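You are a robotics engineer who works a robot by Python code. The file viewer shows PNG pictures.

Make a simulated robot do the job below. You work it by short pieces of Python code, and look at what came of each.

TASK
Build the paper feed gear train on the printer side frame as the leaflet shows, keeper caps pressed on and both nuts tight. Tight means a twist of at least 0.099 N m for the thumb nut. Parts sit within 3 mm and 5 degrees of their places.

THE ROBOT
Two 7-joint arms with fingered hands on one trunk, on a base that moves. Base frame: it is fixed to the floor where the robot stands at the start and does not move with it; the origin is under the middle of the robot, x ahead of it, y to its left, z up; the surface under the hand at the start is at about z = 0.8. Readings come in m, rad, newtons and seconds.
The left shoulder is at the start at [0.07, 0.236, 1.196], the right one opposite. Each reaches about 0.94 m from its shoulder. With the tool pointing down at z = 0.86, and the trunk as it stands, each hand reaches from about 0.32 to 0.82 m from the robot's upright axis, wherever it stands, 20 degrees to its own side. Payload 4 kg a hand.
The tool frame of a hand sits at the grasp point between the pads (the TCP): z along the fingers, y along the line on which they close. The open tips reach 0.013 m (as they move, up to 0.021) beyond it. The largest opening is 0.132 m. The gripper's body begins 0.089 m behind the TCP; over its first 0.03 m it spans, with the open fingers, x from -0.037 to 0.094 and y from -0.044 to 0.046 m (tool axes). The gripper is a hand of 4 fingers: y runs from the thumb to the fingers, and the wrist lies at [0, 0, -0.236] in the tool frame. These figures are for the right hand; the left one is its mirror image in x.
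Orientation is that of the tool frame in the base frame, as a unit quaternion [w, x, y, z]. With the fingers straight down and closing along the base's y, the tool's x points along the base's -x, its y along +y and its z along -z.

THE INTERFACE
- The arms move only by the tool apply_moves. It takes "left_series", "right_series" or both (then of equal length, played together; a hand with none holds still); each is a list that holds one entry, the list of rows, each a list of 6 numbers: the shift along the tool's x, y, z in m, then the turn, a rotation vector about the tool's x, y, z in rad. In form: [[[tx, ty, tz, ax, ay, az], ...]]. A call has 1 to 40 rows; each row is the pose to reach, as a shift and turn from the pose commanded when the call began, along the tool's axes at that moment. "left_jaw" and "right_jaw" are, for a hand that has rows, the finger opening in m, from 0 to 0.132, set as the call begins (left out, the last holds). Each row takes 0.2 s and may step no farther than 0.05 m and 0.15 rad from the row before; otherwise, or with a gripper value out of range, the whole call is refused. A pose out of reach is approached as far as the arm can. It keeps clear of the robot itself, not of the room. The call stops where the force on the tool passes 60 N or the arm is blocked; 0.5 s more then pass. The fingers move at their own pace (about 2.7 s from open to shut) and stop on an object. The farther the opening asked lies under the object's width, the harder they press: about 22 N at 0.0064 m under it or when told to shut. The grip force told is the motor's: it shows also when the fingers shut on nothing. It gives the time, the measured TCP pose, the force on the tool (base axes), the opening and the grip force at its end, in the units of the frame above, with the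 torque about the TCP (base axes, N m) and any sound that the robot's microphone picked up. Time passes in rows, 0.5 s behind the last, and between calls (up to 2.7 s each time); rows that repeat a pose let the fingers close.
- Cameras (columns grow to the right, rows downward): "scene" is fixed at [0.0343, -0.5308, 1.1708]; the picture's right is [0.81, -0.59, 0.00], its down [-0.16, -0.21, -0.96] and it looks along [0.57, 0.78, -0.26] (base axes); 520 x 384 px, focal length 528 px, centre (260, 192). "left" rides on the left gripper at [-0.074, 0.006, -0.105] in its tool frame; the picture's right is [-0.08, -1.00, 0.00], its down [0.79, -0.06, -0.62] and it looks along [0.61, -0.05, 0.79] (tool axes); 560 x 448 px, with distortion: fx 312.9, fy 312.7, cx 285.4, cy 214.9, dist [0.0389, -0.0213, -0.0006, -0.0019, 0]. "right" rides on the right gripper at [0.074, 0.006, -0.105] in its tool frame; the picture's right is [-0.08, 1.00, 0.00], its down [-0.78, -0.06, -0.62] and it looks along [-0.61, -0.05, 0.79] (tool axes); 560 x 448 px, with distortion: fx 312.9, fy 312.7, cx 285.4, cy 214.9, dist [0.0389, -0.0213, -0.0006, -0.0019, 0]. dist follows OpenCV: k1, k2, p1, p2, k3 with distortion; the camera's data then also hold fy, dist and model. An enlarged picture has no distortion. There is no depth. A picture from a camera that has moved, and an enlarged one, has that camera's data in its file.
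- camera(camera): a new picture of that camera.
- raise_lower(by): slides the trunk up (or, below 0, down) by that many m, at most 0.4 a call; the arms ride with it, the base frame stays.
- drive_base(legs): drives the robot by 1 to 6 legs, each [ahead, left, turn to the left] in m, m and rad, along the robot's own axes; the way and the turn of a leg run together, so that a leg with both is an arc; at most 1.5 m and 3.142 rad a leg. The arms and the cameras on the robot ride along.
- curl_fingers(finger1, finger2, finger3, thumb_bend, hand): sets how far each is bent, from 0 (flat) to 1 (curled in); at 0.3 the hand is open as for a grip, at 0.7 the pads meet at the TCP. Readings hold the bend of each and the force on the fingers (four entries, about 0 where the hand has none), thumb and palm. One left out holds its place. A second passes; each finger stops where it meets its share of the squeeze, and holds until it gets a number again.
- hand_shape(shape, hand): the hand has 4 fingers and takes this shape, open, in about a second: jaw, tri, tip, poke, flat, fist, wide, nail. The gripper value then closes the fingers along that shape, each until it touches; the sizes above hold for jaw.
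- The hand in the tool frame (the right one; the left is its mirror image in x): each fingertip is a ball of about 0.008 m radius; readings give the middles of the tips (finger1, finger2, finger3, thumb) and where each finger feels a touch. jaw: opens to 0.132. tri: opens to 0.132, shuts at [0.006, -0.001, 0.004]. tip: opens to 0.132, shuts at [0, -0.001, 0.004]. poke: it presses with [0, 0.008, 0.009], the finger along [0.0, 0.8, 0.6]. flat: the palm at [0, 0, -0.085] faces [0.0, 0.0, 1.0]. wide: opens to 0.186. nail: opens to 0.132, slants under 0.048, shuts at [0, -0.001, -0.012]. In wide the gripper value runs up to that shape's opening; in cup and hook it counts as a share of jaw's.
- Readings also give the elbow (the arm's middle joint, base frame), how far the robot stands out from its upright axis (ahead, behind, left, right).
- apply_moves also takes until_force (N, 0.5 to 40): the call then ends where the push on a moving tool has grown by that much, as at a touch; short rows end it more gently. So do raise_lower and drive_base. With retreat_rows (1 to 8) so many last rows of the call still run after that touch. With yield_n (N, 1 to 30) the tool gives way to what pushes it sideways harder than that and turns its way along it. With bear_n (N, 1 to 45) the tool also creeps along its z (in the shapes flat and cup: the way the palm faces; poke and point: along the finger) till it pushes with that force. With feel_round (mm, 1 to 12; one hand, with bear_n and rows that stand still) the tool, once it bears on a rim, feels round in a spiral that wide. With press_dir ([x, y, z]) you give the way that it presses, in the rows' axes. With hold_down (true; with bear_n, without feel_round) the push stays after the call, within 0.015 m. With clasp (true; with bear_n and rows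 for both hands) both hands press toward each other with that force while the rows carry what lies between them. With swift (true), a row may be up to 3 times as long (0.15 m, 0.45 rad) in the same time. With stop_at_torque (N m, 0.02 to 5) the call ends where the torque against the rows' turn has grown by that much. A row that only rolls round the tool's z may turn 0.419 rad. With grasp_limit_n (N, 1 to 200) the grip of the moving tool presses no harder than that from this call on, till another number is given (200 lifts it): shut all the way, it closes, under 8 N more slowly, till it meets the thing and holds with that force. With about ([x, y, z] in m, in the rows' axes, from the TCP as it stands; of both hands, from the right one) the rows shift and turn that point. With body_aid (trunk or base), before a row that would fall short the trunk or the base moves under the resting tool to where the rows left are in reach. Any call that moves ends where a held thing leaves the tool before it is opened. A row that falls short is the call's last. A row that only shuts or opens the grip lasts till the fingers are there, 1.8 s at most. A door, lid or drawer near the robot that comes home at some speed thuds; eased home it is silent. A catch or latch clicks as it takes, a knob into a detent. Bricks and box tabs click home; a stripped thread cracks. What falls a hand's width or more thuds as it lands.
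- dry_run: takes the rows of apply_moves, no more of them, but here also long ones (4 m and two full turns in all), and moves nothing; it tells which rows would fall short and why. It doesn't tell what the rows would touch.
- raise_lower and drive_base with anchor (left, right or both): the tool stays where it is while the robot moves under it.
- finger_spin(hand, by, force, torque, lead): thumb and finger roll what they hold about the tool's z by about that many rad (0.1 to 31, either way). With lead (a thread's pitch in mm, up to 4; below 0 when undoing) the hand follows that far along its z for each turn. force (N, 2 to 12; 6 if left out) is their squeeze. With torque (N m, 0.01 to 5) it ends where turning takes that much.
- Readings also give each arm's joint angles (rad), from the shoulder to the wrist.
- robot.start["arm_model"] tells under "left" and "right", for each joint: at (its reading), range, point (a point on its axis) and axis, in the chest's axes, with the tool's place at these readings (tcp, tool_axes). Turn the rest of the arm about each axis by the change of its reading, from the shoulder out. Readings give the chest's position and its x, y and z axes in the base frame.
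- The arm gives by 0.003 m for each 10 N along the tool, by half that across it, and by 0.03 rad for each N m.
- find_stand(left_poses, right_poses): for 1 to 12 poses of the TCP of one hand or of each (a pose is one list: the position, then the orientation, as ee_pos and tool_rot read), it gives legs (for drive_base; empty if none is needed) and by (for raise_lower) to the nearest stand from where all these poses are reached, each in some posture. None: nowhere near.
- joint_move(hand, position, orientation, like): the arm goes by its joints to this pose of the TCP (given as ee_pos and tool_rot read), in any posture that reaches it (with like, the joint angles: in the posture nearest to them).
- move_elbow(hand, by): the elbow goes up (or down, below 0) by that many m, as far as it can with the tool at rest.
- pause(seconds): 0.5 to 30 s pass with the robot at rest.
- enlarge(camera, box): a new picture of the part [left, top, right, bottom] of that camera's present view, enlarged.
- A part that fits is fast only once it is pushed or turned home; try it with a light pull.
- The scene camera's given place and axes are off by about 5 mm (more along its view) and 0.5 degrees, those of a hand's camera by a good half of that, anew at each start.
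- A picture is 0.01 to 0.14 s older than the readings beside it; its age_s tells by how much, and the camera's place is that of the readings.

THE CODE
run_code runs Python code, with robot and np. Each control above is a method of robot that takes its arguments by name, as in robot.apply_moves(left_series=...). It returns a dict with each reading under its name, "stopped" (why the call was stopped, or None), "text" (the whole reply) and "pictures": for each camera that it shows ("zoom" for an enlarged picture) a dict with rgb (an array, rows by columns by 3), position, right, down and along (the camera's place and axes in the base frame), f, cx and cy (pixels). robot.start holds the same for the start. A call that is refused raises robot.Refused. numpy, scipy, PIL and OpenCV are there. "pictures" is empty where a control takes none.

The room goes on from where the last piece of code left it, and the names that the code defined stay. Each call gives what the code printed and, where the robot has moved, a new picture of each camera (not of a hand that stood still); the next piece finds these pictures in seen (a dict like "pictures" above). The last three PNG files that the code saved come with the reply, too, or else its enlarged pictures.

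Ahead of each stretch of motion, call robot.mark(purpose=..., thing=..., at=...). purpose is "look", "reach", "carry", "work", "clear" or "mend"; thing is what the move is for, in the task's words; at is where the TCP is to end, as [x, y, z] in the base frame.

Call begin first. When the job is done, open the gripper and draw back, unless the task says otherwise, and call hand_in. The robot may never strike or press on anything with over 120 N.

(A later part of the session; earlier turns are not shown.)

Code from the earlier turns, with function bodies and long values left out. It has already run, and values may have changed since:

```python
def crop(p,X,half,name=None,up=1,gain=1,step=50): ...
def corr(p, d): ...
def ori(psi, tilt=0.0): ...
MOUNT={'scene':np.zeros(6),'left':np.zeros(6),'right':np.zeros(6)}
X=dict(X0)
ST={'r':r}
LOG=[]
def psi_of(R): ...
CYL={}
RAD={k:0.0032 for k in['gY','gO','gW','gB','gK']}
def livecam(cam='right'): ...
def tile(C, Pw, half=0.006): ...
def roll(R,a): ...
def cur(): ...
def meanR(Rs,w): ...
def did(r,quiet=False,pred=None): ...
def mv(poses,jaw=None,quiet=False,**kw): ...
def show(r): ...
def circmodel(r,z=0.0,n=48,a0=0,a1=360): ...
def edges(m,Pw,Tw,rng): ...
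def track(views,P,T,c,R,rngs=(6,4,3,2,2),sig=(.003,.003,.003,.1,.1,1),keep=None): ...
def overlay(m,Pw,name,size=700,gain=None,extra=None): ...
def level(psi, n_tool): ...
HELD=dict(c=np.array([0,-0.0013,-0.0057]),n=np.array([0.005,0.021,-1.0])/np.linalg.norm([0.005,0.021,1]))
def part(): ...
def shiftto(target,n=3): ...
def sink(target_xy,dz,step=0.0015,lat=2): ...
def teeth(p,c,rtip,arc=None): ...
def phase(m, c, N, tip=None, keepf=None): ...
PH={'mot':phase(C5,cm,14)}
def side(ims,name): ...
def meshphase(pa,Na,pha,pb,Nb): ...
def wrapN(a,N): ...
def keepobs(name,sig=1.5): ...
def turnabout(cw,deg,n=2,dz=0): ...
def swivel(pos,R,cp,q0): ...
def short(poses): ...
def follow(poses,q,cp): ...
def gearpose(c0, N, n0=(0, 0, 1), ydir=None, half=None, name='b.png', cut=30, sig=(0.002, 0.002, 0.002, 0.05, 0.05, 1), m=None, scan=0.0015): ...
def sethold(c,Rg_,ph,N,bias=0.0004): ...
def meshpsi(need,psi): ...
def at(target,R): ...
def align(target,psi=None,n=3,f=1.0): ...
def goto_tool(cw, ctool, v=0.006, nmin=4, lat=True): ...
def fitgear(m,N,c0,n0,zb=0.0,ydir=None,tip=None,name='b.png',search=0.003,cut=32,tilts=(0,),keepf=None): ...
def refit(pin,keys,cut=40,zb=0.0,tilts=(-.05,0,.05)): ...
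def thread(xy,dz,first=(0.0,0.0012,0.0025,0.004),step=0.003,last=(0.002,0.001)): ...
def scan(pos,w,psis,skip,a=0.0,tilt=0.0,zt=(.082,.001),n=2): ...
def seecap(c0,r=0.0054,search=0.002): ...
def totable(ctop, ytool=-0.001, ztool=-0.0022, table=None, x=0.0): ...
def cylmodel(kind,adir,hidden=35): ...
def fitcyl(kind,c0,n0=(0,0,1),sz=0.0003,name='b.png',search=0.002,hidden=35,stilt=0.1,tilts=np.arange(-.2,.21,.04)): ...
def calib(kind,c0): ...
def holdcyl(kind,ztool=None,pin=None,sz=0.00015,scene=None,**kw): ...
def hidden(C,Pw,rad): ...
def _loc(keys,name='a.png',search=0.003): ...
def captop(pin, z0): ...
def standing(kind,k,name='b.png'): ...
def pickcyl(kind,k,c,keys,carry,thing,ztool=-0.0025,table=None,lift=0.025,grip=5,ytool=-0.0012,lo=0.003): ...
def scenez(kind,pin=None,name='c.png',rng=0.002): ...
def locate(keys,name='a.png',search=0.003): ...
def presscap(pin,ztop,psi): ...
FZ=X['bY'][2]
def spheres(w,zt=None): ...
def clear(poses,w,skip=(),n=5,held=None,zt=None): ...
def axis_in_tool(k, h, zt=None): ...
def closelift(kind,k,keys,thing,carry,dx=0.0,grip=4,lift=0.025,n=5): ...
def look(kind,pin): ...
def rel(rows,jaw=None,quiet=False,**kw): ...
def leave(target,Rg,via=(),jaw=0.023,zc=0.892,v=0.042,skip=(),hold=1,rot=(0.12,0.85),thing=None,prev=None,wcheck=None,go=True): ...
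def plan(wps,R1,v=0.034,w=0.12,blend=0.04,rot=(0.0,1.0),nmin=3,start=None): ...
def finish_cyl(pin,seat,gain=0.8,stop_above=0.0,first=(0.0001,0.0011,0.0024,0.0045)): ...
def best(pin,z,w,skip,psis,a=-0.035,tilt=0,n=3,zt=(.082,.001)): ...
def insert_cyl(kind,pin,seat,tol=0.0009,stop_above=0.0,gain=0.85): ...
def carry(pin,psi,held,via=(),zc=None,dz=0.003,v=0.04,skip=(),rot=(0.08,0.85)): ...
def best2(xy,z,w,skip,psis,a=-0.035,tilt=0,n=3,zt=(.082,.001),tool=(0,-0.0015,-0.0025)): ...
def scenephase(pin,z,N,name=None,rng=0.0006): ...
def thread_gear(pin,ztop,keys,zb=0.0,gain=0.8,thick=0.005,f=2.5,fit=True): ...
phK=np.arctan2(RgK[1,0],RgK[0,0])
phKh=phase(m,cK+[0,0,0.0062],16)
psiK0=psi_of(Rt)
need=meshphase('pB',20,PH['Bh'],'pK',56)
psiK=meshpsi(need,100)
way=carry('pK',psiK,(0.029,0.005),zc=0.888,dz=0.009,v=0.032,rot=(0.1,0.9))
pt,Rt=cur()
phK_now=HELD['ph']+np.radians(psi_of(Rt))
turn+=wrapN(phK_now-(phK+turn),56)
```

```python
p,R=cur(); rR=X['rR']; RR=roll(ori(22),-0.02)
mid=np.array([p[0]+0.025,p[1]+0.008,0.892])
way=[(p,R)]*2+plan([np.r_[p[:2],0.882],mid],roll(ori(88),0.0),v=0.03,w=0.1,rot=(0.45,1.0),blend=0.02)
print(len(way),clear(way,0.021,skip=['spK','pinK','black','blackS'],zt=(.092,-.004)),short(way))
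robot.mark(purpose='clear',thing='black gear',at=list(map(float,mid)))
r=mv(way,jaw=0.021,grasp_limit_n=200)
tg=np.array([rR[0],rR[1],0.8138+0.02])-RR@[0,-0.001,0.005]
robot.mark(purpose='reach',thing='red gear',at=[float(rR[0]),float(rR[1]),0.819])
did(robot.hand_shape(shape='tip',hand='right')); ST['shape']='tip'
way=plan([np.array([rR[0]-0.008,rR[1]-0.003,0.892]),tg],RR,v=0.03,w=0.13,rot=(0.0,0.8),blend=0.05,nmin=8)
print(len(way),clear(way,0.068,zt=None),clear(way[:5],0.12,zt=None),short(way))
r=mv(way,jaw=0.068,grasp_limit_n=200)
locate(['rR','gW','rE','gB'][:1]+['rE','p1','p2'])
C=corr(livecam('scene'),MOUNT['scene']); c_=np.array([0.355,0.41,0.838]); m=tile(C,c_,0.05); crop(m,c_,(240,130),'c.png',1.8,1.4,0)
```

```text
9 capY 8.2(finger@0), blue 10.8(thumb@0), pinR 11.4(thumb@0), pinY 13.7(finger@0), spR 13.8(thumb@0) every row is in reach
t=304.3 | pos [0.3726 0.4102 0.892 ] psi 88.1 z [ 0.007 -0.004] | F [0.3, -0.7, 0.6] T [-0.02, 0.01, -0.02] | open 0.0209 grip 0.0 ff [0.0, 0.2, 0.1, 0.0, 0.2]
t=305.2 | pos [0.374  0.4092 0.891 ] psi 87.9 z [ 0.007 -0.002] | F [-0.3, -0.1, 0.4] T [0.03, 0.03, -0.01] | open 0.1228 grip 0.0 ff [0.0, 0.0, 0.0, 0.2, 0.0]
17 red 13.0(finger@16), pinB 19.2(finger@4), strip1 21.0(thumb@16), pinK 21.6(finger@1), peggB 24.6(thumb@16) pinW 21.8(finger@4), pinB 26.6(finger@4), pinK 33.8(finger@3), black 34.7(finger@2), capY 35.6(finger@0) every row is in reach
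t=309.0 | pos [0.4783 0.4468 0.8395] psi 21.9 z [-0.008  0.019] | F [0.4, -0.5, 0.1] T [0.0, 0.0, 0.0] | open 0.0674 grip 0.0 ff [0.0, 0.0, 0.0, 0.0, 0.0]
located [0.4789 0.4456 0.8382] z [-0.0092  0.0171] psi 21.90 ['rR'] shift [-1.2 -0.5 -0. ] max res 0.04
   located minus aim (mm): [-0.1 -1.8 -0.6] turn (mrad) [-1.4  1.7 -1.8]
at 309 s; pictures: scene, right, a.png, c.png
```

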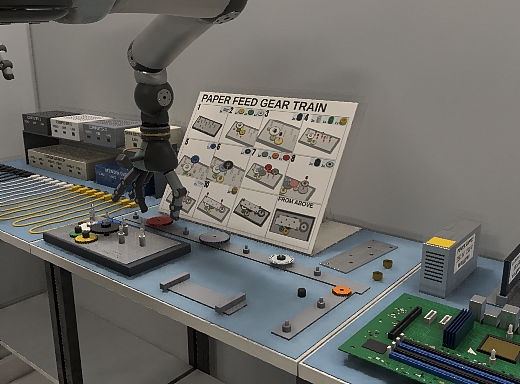

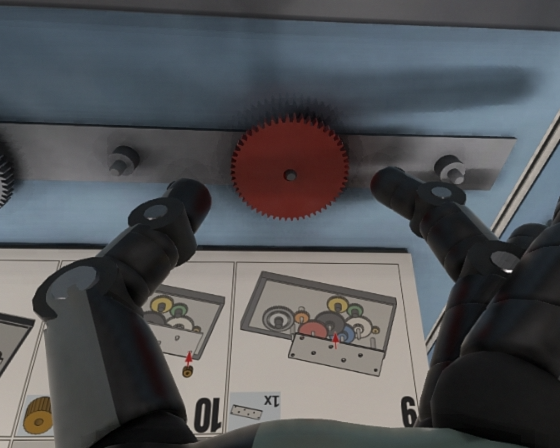

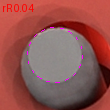

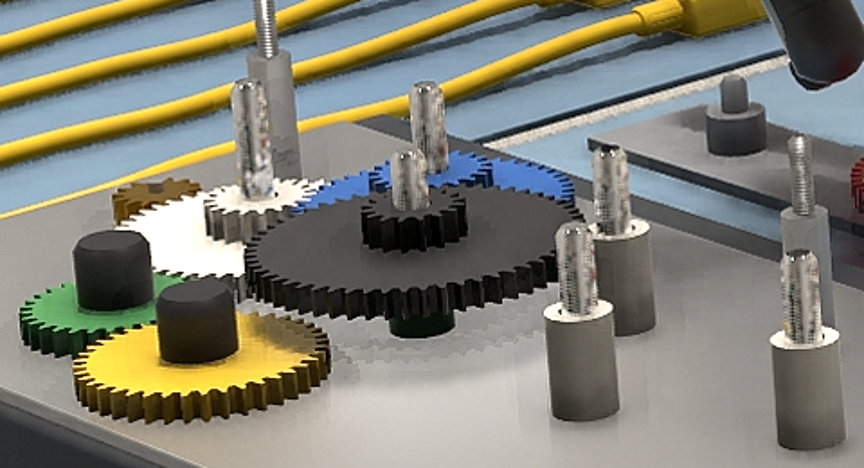

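```python
PH['Kh2']=scenephase('pK',FZ+0.023,16,'c.png',rng=0.001); scenephase('pK',FZ+0.017,56,None,rng=0.0008)
print(RAD['rR'],X['gW'],X['rR'],X['rE'],X['rN'])
u=(X['rR']-X['rN'])/4
X['eB']=X['rR']-u; X['eW']=X['rR']+u; X['eK']=X['rN']+u
for k in('eB','eW','eK'): RAD[k]=RAD['rR']
print(X['eB'],X['eW'],X['eK'])
locate(['rR','eB','eW'])
c0=np.array([*X['rR'][:2],0.8158]); cR,RgR,phR,e=gearpose(c0,54); print(cR,RgR[:,2],np.degrees(phR),e)
print(ST['r']['right_fingertips'])
```

```text
pK phase 11.88 deg of 22.50 dx 0.2 dz -0.4
pK phase 1.79 deg of 6.43 dx 0.2 dz -0.4
0.0019 [0.4586 0.5238 0.8223] [0.4793 0.4466 0.8182] [0.5207 0.2922 0.8181] [0.5622 0.138  0.8182]
[0.5    0.3694 0.8182] [0.4586 0.5237 0.8182] [0.5415 0.2151 0.8182]
located [0.4787 0.4455 0.8387] z [-0.0099  0.0172] psi 21.85 ['rR', 'eB', 'eW'] shift [-0.5 -0.  -0.8] max res 0.06
   located minus aim (mm): [-0.3 -1.9 -0.1] turn (mrad) [-1.4  2.4 -2.6]
[0.4799 0.4461 0.8159] [0.0005 0.0008 1.    ] 0.005617882654209844 0.4544126037320156
[[0.0227, 0.1018, -0.0116], [-0.0004, 0.0426, 0.0049], [-0.0229, 0.0988, -0.0096], [0.0001, -0.0441, 0.003]]
at 309 s; pictures: c.png, a.png, b.png
```

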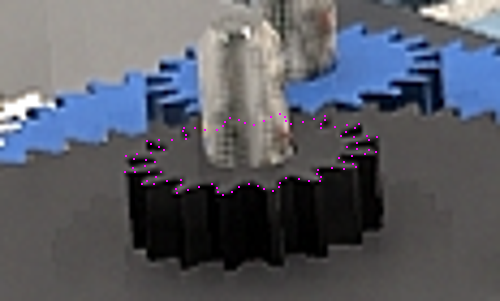

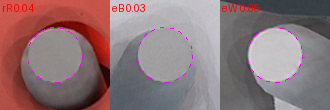

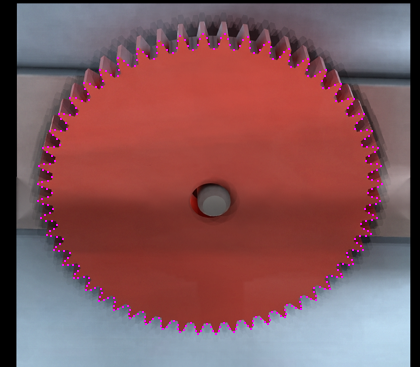

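```python
print('need for black wheel',np.degrees(need),'had at release',np.degrees(phK_now%(2*np.pi/56)))
scenephase('pW',FZ+0.011,18); scenephase('pB',FZ+0.017,20)
PH['Kh']=np.radians(11.6)
TM=np.array([0,-0.0008,0.0043])
mid=np.array([cR[0],cR[1],0.8139])
way=goto_tool(mid,TM,v=0.006)
r=mv(way,until_force=2.5)
locate(['rR','eB','eW']); pt,Rt=cur()
cR,RgR,phR,e=gearpose(cR,54,ydir=Rt[:,1],scan=0.0005); print('mid-plane centre in tool',Rt.T@(cR-[0,0,0.0025]-pt), cR)
C=corr(livecam('scene'),MOUNT['scene']); m=tile(C,cR,0.055); crop(m,cR,(250,100),'c.png',1.8,1.4,0)
```

```text
need for black wheel 5.693823156797139 had at release 6.4026549896925715
pW phase 12.78 deg of 20.00 dx 0.2 dz -0.4
pB phase 5.50 deg of 18.00 dx -0.4 dz -0.6
t=310.6 | pos [0.479  0.4487 0.8157] psi 21.9 z [-0.008  0.019] | F [-0.2, 0.2, -0.6] T [0.01, 0.02, -0.04] | open 0.0674 grip 0.0 ff [0.1, 0.1, 0.1, 0.0, 0.0]
located [0.4797 0.4471 0.8179] z [-0.008   0.0172] psi 21.85 ['rR', 'eB'] shift [-0.3  0.2 -0.3] max res 0.03
   located minus aim (mm): [ 0.1  0.3 -0.4] turn (mrad) [ 0.  -1.9 -0. ]
mid-plane centre in tool [ 0.0002 -0.0011  0.0045] [0.4799 0.4461 0.8158]
at 311 s; pictures: scene, right, a.png, b.png, c.png
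```

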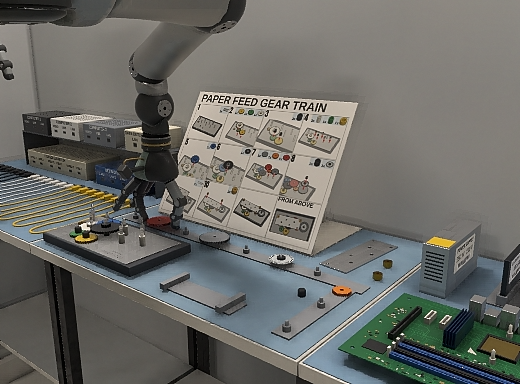

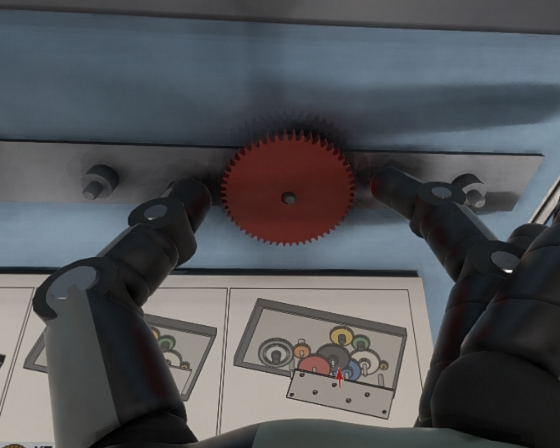

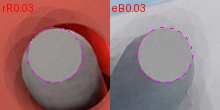

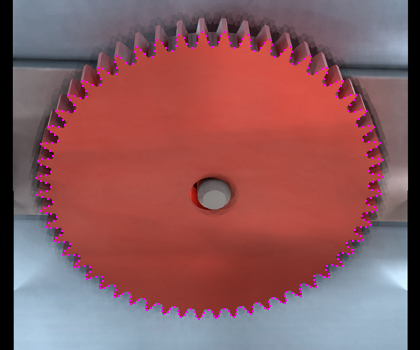

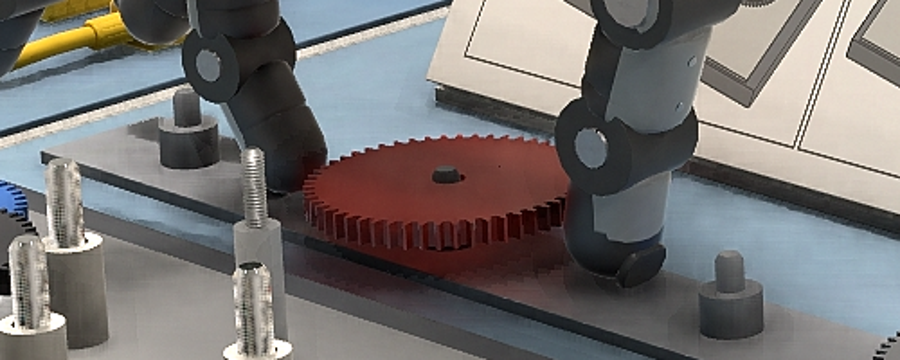

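```python
pt,Rt=cur(); HELD.update(c=Rt.T@(cR-pt),n=Rt.T@[0,0,1.],N=54)
d=Rt@np.array([0.0001,0,0.0002])
r=mv([(pt+d,Rt)]*3,jaw=0.0,grasp_limit_n=5)
if 0.045<r['right_opening']<0.058:
    robot.mark(purpose='carry',thing='red gear',at=[float(X['pR'][0]),float(X['pR'][1]),0.85])
    p,R=pt+d,Rt; ST['est']=(p,R)
    r=mv([(p+[0,0,z*0.028],R) for z in (0.07,0.22,0.45,0.7,0.9,1)])
    CYL.pop('red',None)
    refit(None,['eB','eW'],cut=25)
    C=corr(livecam('scene'),MOUNT['scene']); m=tile(C,part(),0.055); crop(m,part(),(250,100),'c.png',1.8,1.4,0)
```

```text
t=312.7 | pos [0.479  0.4486 0.8157] psi 21.9 z [-0.008  0.019] | F [-0.1, 0.4, -0.5] T [-0.01, -0.01, 0.0] | open 0.0497 grip 5.3 ff [0.0, 4.1, 0.0, 0.0, 4.2]
    ['right_mean force: [0.23, 0.5, -0.17]', 'right_touch: [-, [-0.0005, 0.0261, 0.0055], -, [0.0003, -0.0275, 0.0036]]']
t=314.6 | pos [0.4783 0.448  0.8459] psi 21.9 z [-0.008  0.021] | F [0.2, -0.2, -0.3] T [0.01, 0.05, -0.02] | open 0.0493 grip 5.1 ff [0.1, 4.2, 0.0, 0.1, 4.1]
    ['right_touch: [-, [-0.0001, 0.0258, 0.0049], -, [0.0001, -0.0274, 0.0038]]']
located [0.4798 0.4477 0.8463] z [-0.0075  0.0194] psi 21.87 ['eB', 'eW'] shift [-0.2  0.8  0.3] max res 0.04
   located minus aim (mm): [0.2 0.6 0.6] turn (mrad) [ 2.2 -0.5  0.3]
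fit scores [1.33, 1.33, 1.33]
held [ 0.0003 -0.0005  0.0015] n [-0.0033  0.0207 -0.9998]
normal [0.0028 0.0011] res 0.48
at 315 s; pictures: scene, right, a.png, b.png, c.png
```

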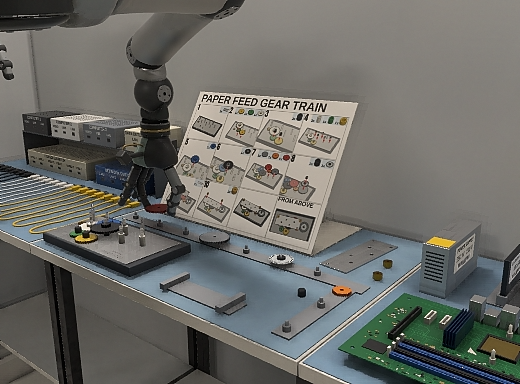

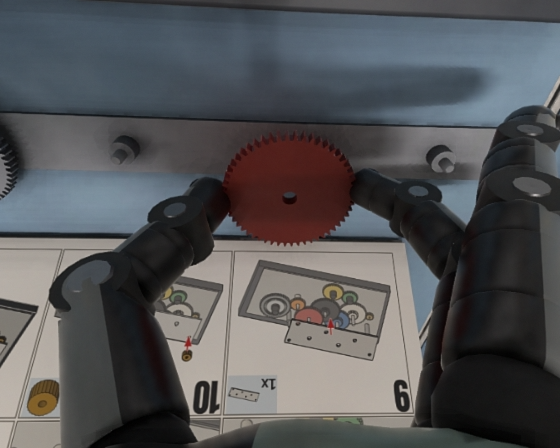

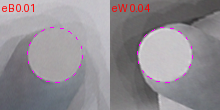

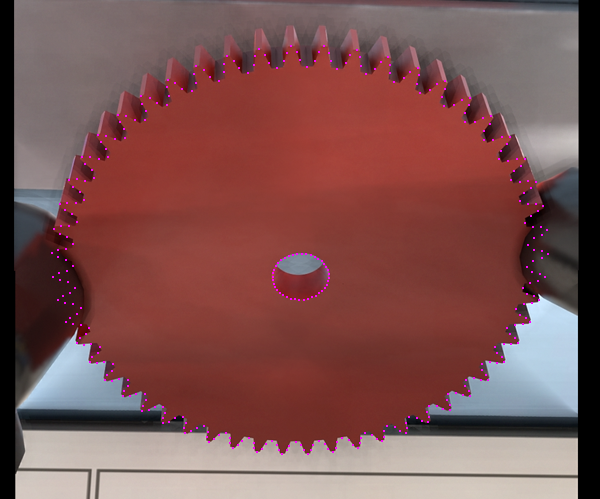

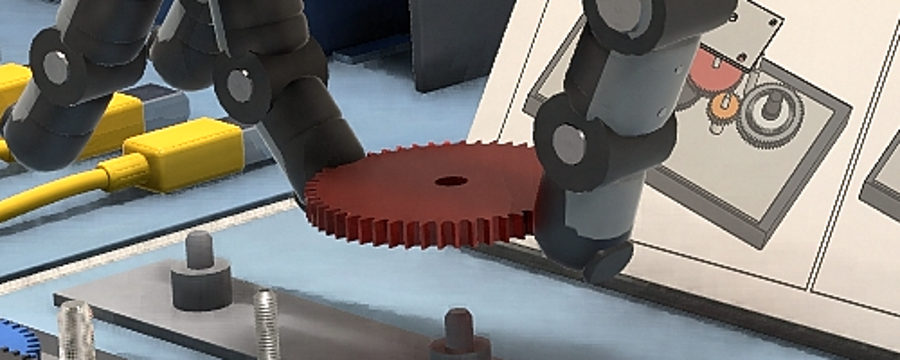

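```python
need=meshphase('pK',16,PH['Kh'],'pR',54); psiR=meshpsi(need,121.5); print('psi',psiR)
for h in (0.023,0.024):
    Rp=level(psiR,HELD['n']); p=at([*X['pR'][:2],FZ+h],Rp); print(h,clear([(p,Rp)],0.05,skip=['pinR','spR'],zt=(.082,.001),n=4),'|',clear([(p,Rp)],0.06,skip=['pinR','spR'],zt=(.082,.001),n=4))
way=carry('pR',psiR,(0.028,0.0065),zc=0.896,dz=0.009,v=0.03,rot=(0.05,0.88))
```

```text
psi 123.49313338956763
0.023 black 0.5(finger@0), spO 4.5(finger@0), pinO 6.2(finger@0), frame 10.3(thumb@0) | black 3.4(finger@0), spO 4.3(finger@0), pinO 6.7(finger@0), frame 10.2(thumb@0)
0.024 black 0.8(finger@0), spO 4.6(finger@0), pinO 6.2(finger@0), frame 11.3(thumb@0) | black 3.6(finger@0), spO 4.5(finger@0), pinO 6.7(finger@0), frame 11.2(thumb@0)
23 pinK 7.3(held@22), pinO 7.8(finger@22), stud2 8.1(held@21), black 13.7(finger@22), blackS 14.0(held@22) every row is in reach
at 315 s; pictures: scene
```

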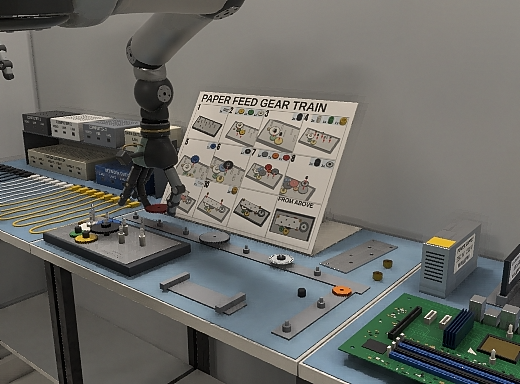

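```python
r=mv(way)
KR=['pW','pK','pB','pO','pE','p1','p2','mot','eW','eB','rR']
refit('pR',KR,cut=25)
C=corr(livecam('scene'),MOUNT['scene']); m=tile(C,part(),0.05); crop(m,part(),(240,120),'c.png',1.9,1.4,0)
```

```text
t=319.3 | pos [0.3779 0.3829 0.8678] psi 123.1 z [-0.02  -0.012] | F [0.5, 0.8, -0.5] T [0.0, -0.03, 0.02] | open 0.0493 grip 4.5 ff [0.0, 4.2, 0.0, 0.0, 4.2]
    ['right_touch: [-, [-0.0002, 0.0254, 0.0053], -, [0.0006, -0.0273, 0.0031]]']
located [0.376  0.3826 0.8681] z [-0.0209 -0.0142] psi 123.19 ['pW', 'pK', 'pB', 'pO', 'pE', 'p1', 'p2', 'mot', 'eW', 'rR'] shift [1. 1. 0.] max res 0.26
   located minus aim (mm): [-1.1  0.6  0.4] turn (mrad) [-5.6  1.7 -5.2]
fit scores [1.24, 1.25, 1.24]
held [ 0.0003 -0.0005  0.0015] n [-0.0034  0.0211 -0.9998]
part - pin [-1.15  0.58  9.43] normal [0.0014 0.0056] res 0.46
at 319 s; pictures: scene, right, a.png, b.png, c.png
```

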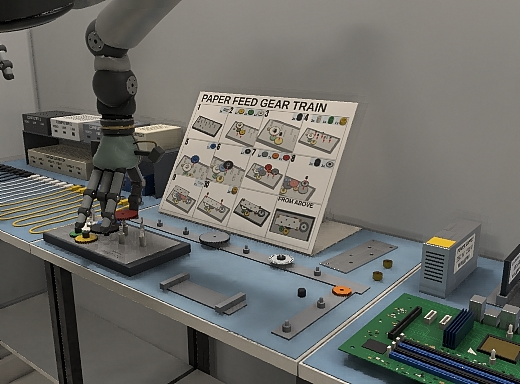

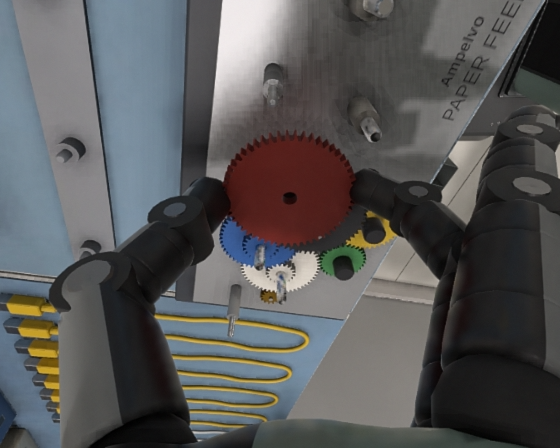

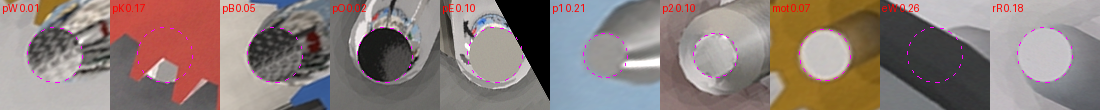

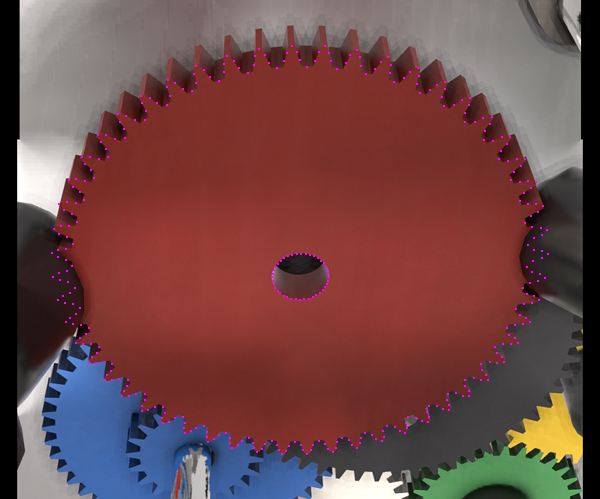

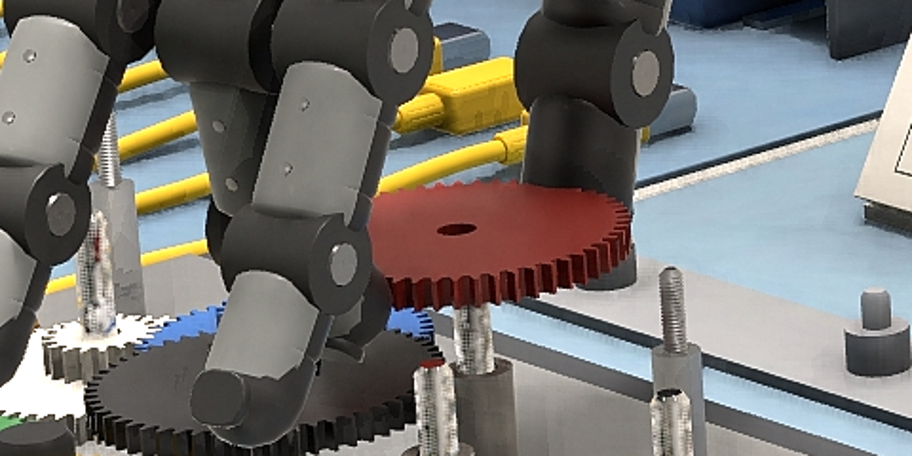

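```python
KR=['pW','pB','pO','pE','p1','p2','mot','rR']
refit('pR',KR,cut=25)
thread_gear('pR',FZ+0.0233,['pW','pB','pO','p1','p2','mot','rR','pK'],gain=0.75)
```

```text
located [0.376  0.3826 0.8682] z [-0.0202 -0.0142] psi 123.18 ['pW', 'pB', 'pO', 'pE', 'p1', 'p2', 'mot', 'rR'] shift [ 0.6  0.5 -0.2] max res 0.13
   located minus aim (mm): [-1.1  0.6  0.5] turn (mrad) [-5.6  1.  -5.4]
fit scores [1.24, 1.24, 1.24]
held [ 0.0003 -0.0005  0.0014] n [-0.0035  0.021  -0.9998]
part - pin [-1.13  0.58  9.52] normal [0.0007 0.0056] res 0.48
t=321.8 | pos [0.3772 0.3813 0.8487] psi 123.1 z [-0.019 -0.015] | F [0.8, 0.4, -0.7] T [0.0, -0.01, 0.01] | open 0.0493 grip 4.6 ff [0.0, 4.3, 0.0, 0.0, 4.3]
    ['right_touch: [-, [-0.0006, 0.0265, 0.0048], -, [0.0, -0.0271, 0.0038]]']
located [0.3768 0.3818 0.8498] z [-0.0194 -0.0138] psi 123.17 ['pW', 'pB', 'pO', 'p1', 'p2', 'mot', 'rR', 'pK'] shift [ 0.3  0.7 -0.4] max res 0.14
   located minus aim (mm): [-0.1 -0.4  0.4] turn (mrad) [ 0.4 -0.8 -0.2]
fit scores [1.18, 1.18, 1.18]
held [ 0.0003 -0.0006  0.0014] n [-0.0007  0.0206 -0.9998]
part - pin [-0.28 -0.19 -8.84] normal [0.0018 0.0031] res 0.48
wheel top above frame 23.8
at 322 s; pictures: scene, right, a.png, b.png, c.png
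```

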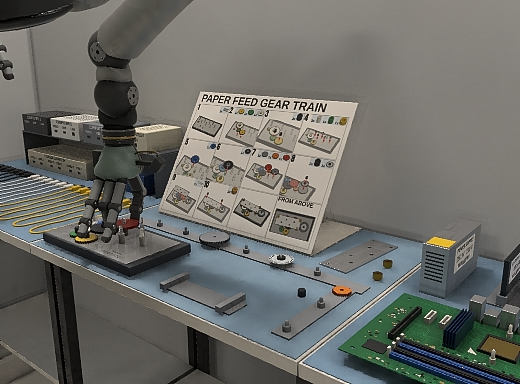

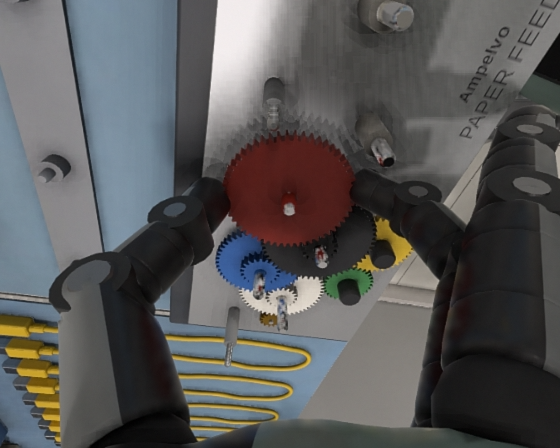

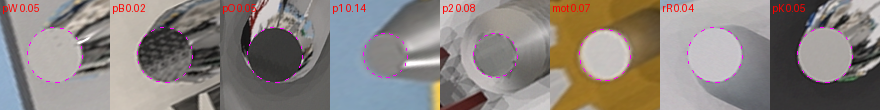

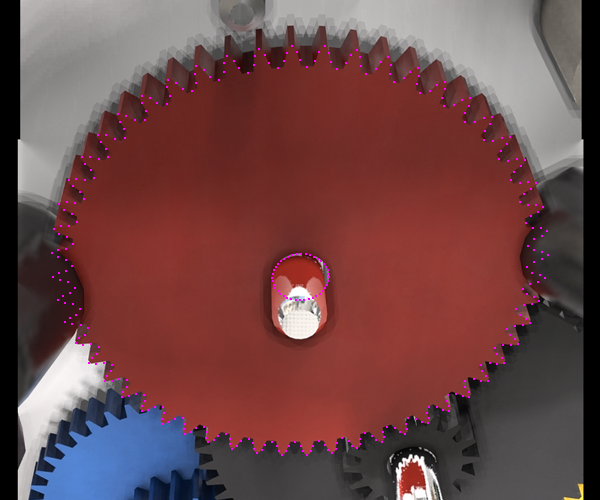

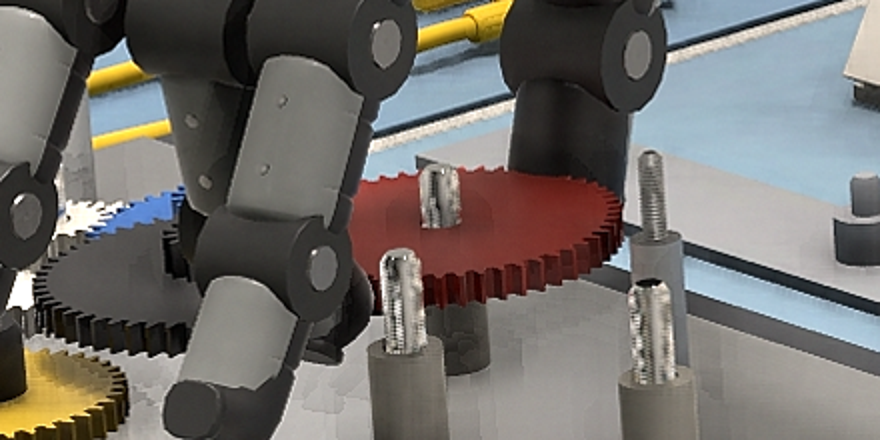

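```python
pt,Rt=cur(); PH['R']=(HELD['ph']+np.radians(psi_of(Rt)))%(2*np.pi/54)
CYL['red']=[X['pR'][0],X['pR'][1],0.028,FZ+0.023]
print('pick grey'); best2(X['rE'],0.8137,0.071,['grey','pegrE'],list(range(0,50,5))+list(range(100,180,10)),zt=(.09,-.002),a=-0.02,tool=(0,-0.001,0.0043),n=3)
print('place grey'); best2(X['pE'],FZ+0.0205,0.066,['pinE','spE','frame','framebase'],list(range(0,135,10)),a=-0.02,tool=(0,-0.001,0.0043),n=3)
```

```text
pick grey
  0: peggB -0.8(spare@0), strip1 0.2(thumb@0), leaflet 12.5(spare@0)
  5: strip1 0.2(thumb@0), peggB 0.9(spare@0), peggK 16.6(thumb@0)
  10: strip1 0.2(thumb@0), peggB 5.6(spare@0), peggK 15.4(thumb@0)
  15: strip1 0.2(thumb@0), peggB 10.3(finger@0), peggK 14.9(thumb@0)
  20: strip1 0.2(thumb@0), peggB 5.4(spare@0), peggK 15.3(thumb@0)
  25: strip1 0.2(thumb@0), peggB 0.8(spare@0), framebase 11.3(spare@0)
  30: peggB -0.8(spare@0), strip1 0.2(thumb@0), framebase 4.1(spare@0)
  35: framebase -2.9(spare@0), strip1 0.2(thumb@0), peggB 1.6(spare@0)
  40: framebase -8.7(spare@0), strip1 0.5(thumb@0), frame 5.5(spare@0)
  45: framebase -8.7(spare@0), frame -0.1(spare@0), strip1 1.7(thumb@0)
  100: frame -10.7(spare@0), framebase -8.7(spare@0), leaflet 8.3(thumb@0)
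  110: frame -10.7(spare@0), framebase -8.7(spare@0), leaflet 8.4(thumb@0)
  120: framebase -8.7(spare@0), frame 2.2(spare@0), leaflet 9.8(thumb@0)
  130: framebase 4.2(spare@0), leaflet 12.5(thumb@0), strip1 15.0(thumb@0)
  140: strip1 11.5(thumb@0), leaflet 16.2(thumb@0), framebase 16.9(spare@0)
  150: strip1 7.2(thumb@0), leaflet 21.0(thumb@0), stand 25.1(thumb@0)
  160: strip1 2.9(thumb@0), peggK 16.1(spare@0), leaflet 26.9(thumb@0)
  170: strip1 0.3(thumb@0), peggK 6.4(spare@0), peggB 27.0(thumb@0)
place grey
  0: red -8.1(finger@0), blackS -4.1(spare@0), black 0.5(spare@0)
  10: red -7.6(finger@0), blackS -2.5(spare@0), pinK 0.1(spare@0)
  20: red -6.8(finger@0), pinR -3.5(spare@0), spO -3.2(finger@0)
  30: pinO -8.1(finger@0), spO -7.4(finger@0), red -5.5(spare@0)
  40: pinO -8.3(finger@0), spO -7.4(finger@0), blackS -3.9(spare@0)
  50: spO -3.1(finger@0), pinO -1.0(finger@0), black 0.5(spare@0)
  60: spO 4.0(finger@0), black 5.6(spare@0), pinO 6.3(finger@0)
  70: spO 11.1(finger@0), pinO 13.4(finger@0), yellow 18.1(spare@0)
  80: spO 18.1(finger@0), pinO 20.4(finger@0), yellow 27.7(spare@0)
  90: spO 24.8(finger@0), pinO 27.1(finger@0), post2 32.6(thumb@0)
  100: post2 26.0(thumb@0), stud2 28.1(thumb@0), spO 31.2(finger@0)
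  110: post2 19.1(thumb@0), stud2 21.0(thumb@0), red 33.2(thumb@0)
  120: post2 12.0(thumb@0), stud2 13.6(thumb@0), red 25.9(thumb@0)
  130: post2 4.7(thumb@0), stud2 6.1(thumb@0), red 18.5(thumb@0)
at 322 s; pictures: none, as the robot has not moved
```

```python
rE=X['rE']; RE=roll(ori(142),-0.02)
tE=np.array([rE[0],rE[1],0.8137+0.02])-RE@TM
kw=dict(via=[],jaw=0.071,zc=0.895,skip=['spR','pinR','red'],thing='grey gear',prev='red gear',rot=(0.3,0.9),hold=1,v=0.034)
r=leave(tE,RE,**kw)
if r:
    locate(['rE','eB','eK','rR','rN','p2'])
    cE,RgE,phE,e=gearpose(np.array([*X['rE'][:2],0.8158]),58); print(cE,RgE[:,2],np.degrees(phE),e)
    PH['R2']=scenephase('pR',FZ+0.023,54,'c.png'); print('red expected',np.degrees(PH['R']))
```

```text
12 spO 6.1(finger@0), black 7.3(finger@0), pinO 8.4(finger@0), frame 10.9(thumb@0), grey 11.3(thumb@11) every row is in reach
t=325.8 | pos [0.5209 0.2932 0.8367] psi 142.4 z [-0.017 -0.013] | F [1.1, 0.1, -0.1] T [0.03, -0.02, 0.02] | open 0.0704 grip 0.1 ff [0.1, 0.1, 0.0, 0.1, 0.1]
located [0.521  0.2915 0.8363] z [-0.0169 -0.0135] psi 142.36 ['rE', 'eB', 'p2'] shift [ 0.2 -0.5  0.2] max res 0.04
   located minus aim (mm): [ 0.8 -0.2 -1.7] turn (mrad) [2.3 4.6 6.2]
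[0.5207 0.2922 0.816 ] [-0.0001 -0.0014  1.    ] 5.721359447213807 0.025160312955016383
pR phase 0.93 deg of 6.67 dx -0.2 dz -0.4
red expected 0.8991267678519534
at 326 s; pictures: scene, right, a.png, b.png, c.png
```

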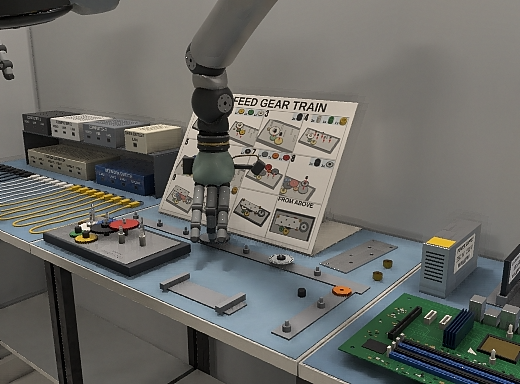

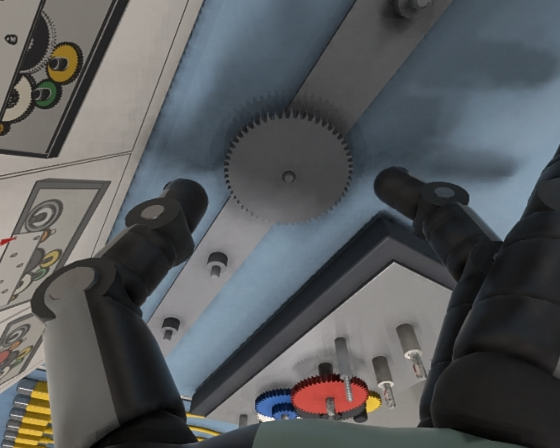

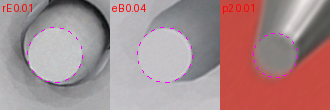

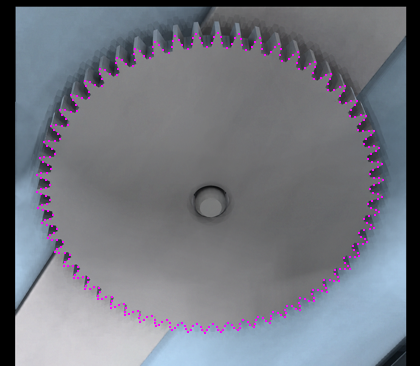

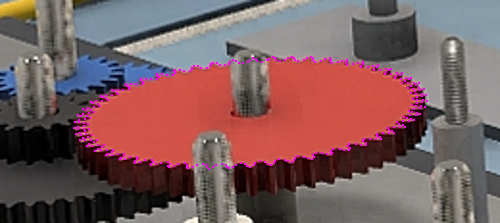

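```python
way=goto_tool([cE[0],cE[1],0.8136],TM,v=0.006)
r=mv(way,until_force=2.5)
locate(['rE','eB','eK','rR','p2']); pt,Rt=cur()
cE,RgE,phE,e=gearpose(cE,58,ydir=Rt[:,1],scan=0.0005); dE=Rt.T@(cE-[0,0,0.0025]-pt); print('mid-plane centre in tool',dE, cE)
if abs(dE[0])<0.0015 and abs(dE[2]-0.0043)<0.0015:
    HELD.update(c=Rt.T@(cE-pt),n=Rt.T@[0,0,1.],N=58)
    d=Rt@np.array([dE[0]*0.7,0,(dE[2]-0.0043)*0.7])
    r=mv([(pt+d,Rt)]*3,jaw=0.0,grasp_limit_n=5)
    if 0.049<r['right_opening']<0.062:
        robot.mark(purpose='carry',thing='grey gear',at=[float(X['pE'][0]),float(X['pE'][1]),0.85])
        p,R=pt+d,Rt; ST['est']=(p,R)
        r=mv([(p+[0,0,z*0.028],R) for z in (0.07,0.22,0.45,0.7,0.9,1)])
        CYL.pop('grey',None)
        refit(None,['eB','eK','rR','p2','pE'],cut=25)
```

```text
t=327.4 | pos [0.5214 0.2933 0.8185] psi 142.3 z [-0.017 -0.013] | F [0.0, -0.3, -0.6] T [-0.01, -0.01, -0.01] | open 0.0704 grip 0.0 ff [0.0, 0.1, 0.0, 0.0, 0.0]
located [0.5201 0.2916 0.8183] z [-0.0174 -0.013 ] psi 142.38 ['rE', 'eB'] shift [1.5 0.1 0.2] max res 0.07
   located minus aim (mm): [-0.2 -0.   0.4] turn (mrad) [0.5 0.6 0.4]
mid-plane centre in tool [ 0.0002 -0.001   0.0047] [0.5207 0.2922 0.816 ]
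t=329.1 | pos [0.5203 0.293  0.8177] psi 142.3 z [-0.017 -0.013] | F [0.1, 1.1, 0.5] T [0.0, 0.03, -0.05] | open 0.0529 grip 5.2 ff [0.0, 4.4, 0.0, 0.0, 4.5]
    ['right_mean force: [0.13, -0.16, 0.19]', 'right_touch: [-, [0.0004, 0.0273, 0.0043], -, [0.0, -0.0292, 0.0042]]']
t=330.7 | pos [0.519  0.2919 0.8443] psi 142.4 z [-0.018 -0.011] | F [0.1, -0.4, -1.1] T [0.0, -0.01, 0.01] | open 0.0528 grip 5.3 ff [0.0, 4.8, 0.1, 0.0, 4.9]
    ['right_touch: [-, [-0.0004, 0.0286, 0.0051], -, [0.0003, -0.0296, 0.0037]]']
located [0.519  0.2925 0.8455] z [-0.0179 -0.0119] psi 142.43 ['eB', 'p2'] shift [0.4 0.5 0.3] max res 0.05
   located minus aim (mm): [-1.2  0.9 -0.5] turn (mrad) [1.1 0.5 0.8]
fit scores [1.12, 1.13, 1.13]
held [ 0.0013 -0.0007  0.0019] n [-0.0031  0.0208 -0.9998]
normal [ 0.0028 -0.0027] res 0.47
at 331 s; pictures: scene, right, a.png, b.png
```

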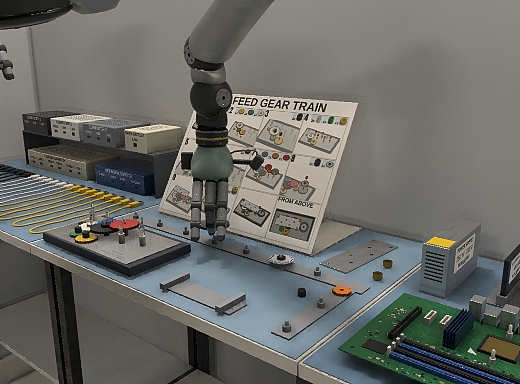

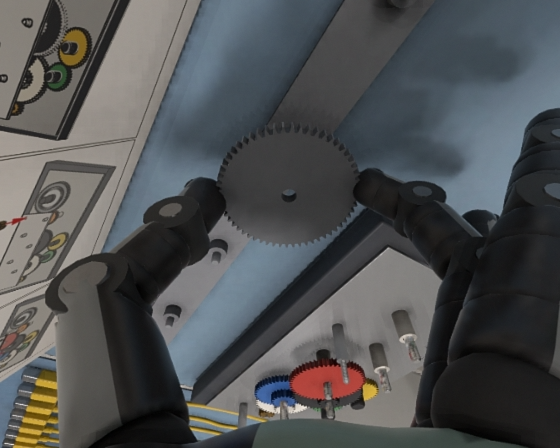

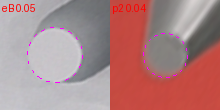

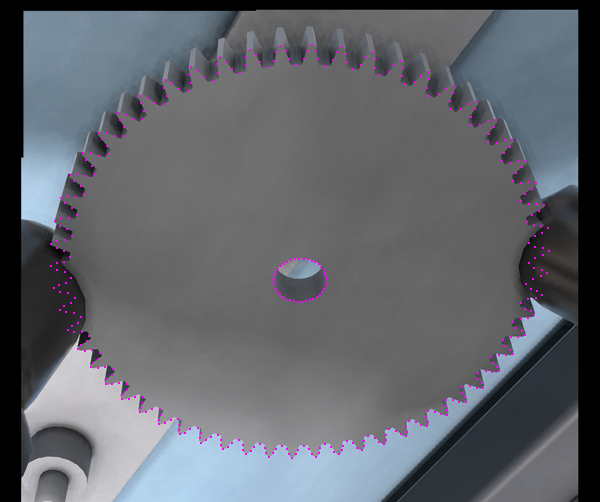

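```python
needO=meshphase('pR',54,PH['R'],'pO',28); needE=meshphase('pO',28,needO,'pE',58); psiE=meshpsi(needE,110); print('psi',psiE)
way=carry('pE',psiE,(0.030,0.007),zc=0.888,dz=0.009,v=0.03,rot=(0.05,0.88))
if way:
    r=mv(way)
    refit('pE',['pW','pK','pB','pO','pR','p1','p2','eB','rR','rE'],cut=25)
    C=corr(livecam('scene'),MOUNT['scene']); m=tile(C,part(),0.05); crop(m,part(),(240,120),'c.png',1.9,1.4,0)
```

```text
psi 107.58139613612792
10 pinO 12.0(held@9), stud2 13.6(held@8), post2 17.7(held@9), red 19.6(held@9), spO 21.2(held@9) every row is in reach
t=332.9 | pos [0.3815 0.3157 0.8689] psi 107.4 z [-0.022 -0.006] | F [0.0, -0.1, -1.5] T [-0.03, 0.0, 0.01] | open 0.0528 grip 5.1 ff [0.0, 4.7, 0.0, 0.1, 4.5]
    ['right_touch: [-, [0.0002, 0.0281, 0.0049], -, [0.0005, -0.029, 0.0037]]']
located [0.3812 0.3146 0.8692] z [-0.0201 -0.0064] psi 107.38 ['pW', 'pK', 'pB', 'pO', 'pR', 'p1', 'p2', 'eB'] shift [-0.7  1.2 -0.3] max res 0.13
   located minus aim (mm): [0.4 2.2 1.1] turn (mrad) [-3.1 -0.7 -3.5]
fit scores [1.24, 1.24, 1.24]
held [ 0.0012 -0.0007  0.002 ] n [-0.0023  0.0208 -0.9998]
part - pin [ 0.38  2.25 10.07] normal [-0.0005  0.0023] res 0.49
at 333 s; pictures: scene, right, a.png, b.png, c.png
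```

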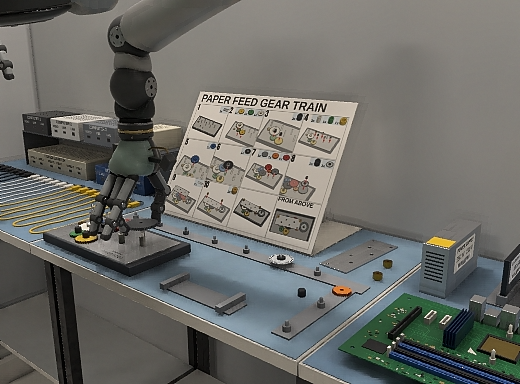

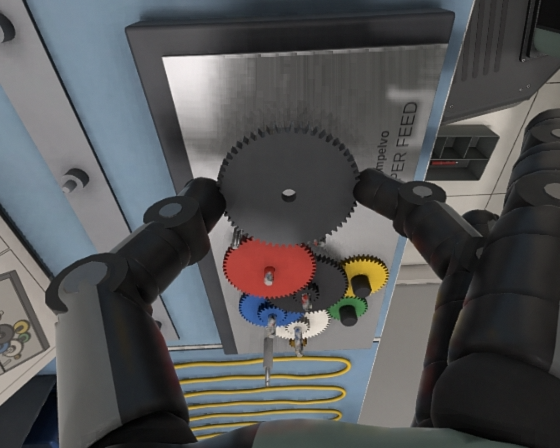

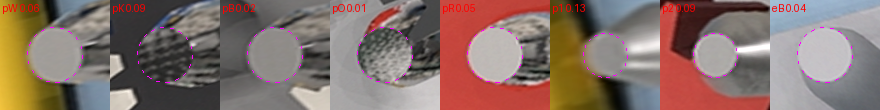

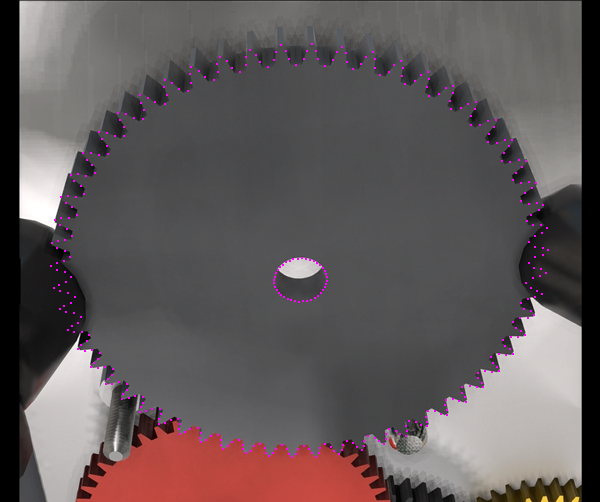

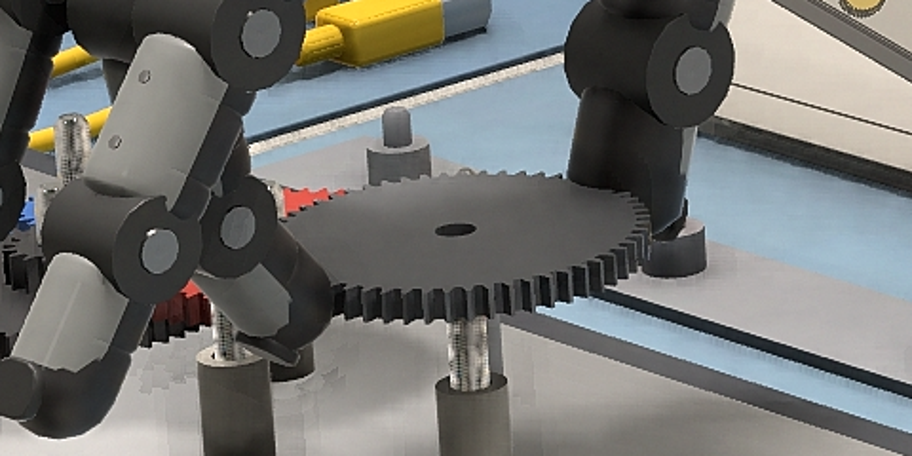

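```python
thread_gear('pE',FZ+0.0231,['pW','pK','pB','pO','pR','p1','p2','eB','rR','rE'],gain=0.82)
```

```text
t=335.3 | pos [0.3811 0.3118 0.8501] psi 107.4 z [-0.022 -0.006] | F [0.2, -0.2, 0.2] T [0.0, -0.02, 0.0] | open 0.0529 grip 4.6 ff [0.0, 4.9, 0.0, 0.1, 4.8]
    ['right_touch: [-, [-0.0004, 0.0273, 0.005], -, [-0.0002, -0.0285, 0.0036]]']
located [0.3807 0.3117 0.85  ] z [-0.0211 -0.0067] psi 107.46 ['pW', 'pK', 'pB', 'pO', 'pR', 'p2', 'eB'] shift [ 0.4  0.5 -0.1] max res 0.06
   located minus aim (mm): [-0.1 -1.   0.4] turn (mrad) [-0.2  1.1  1.4]
fit scores [0.92, 0.82, 0.92]
held [ 0.001  -0.0009  0.0019] n [ 0.002   0.0194 -0.9998]
part - pin [-0.01 -0.42 -9.08] normal [ 0.0033 -0.0011] res 0.48
wheel top above frame 23.5
at 335 s; pictures: scene, right, a.png, b.png, c.png
```

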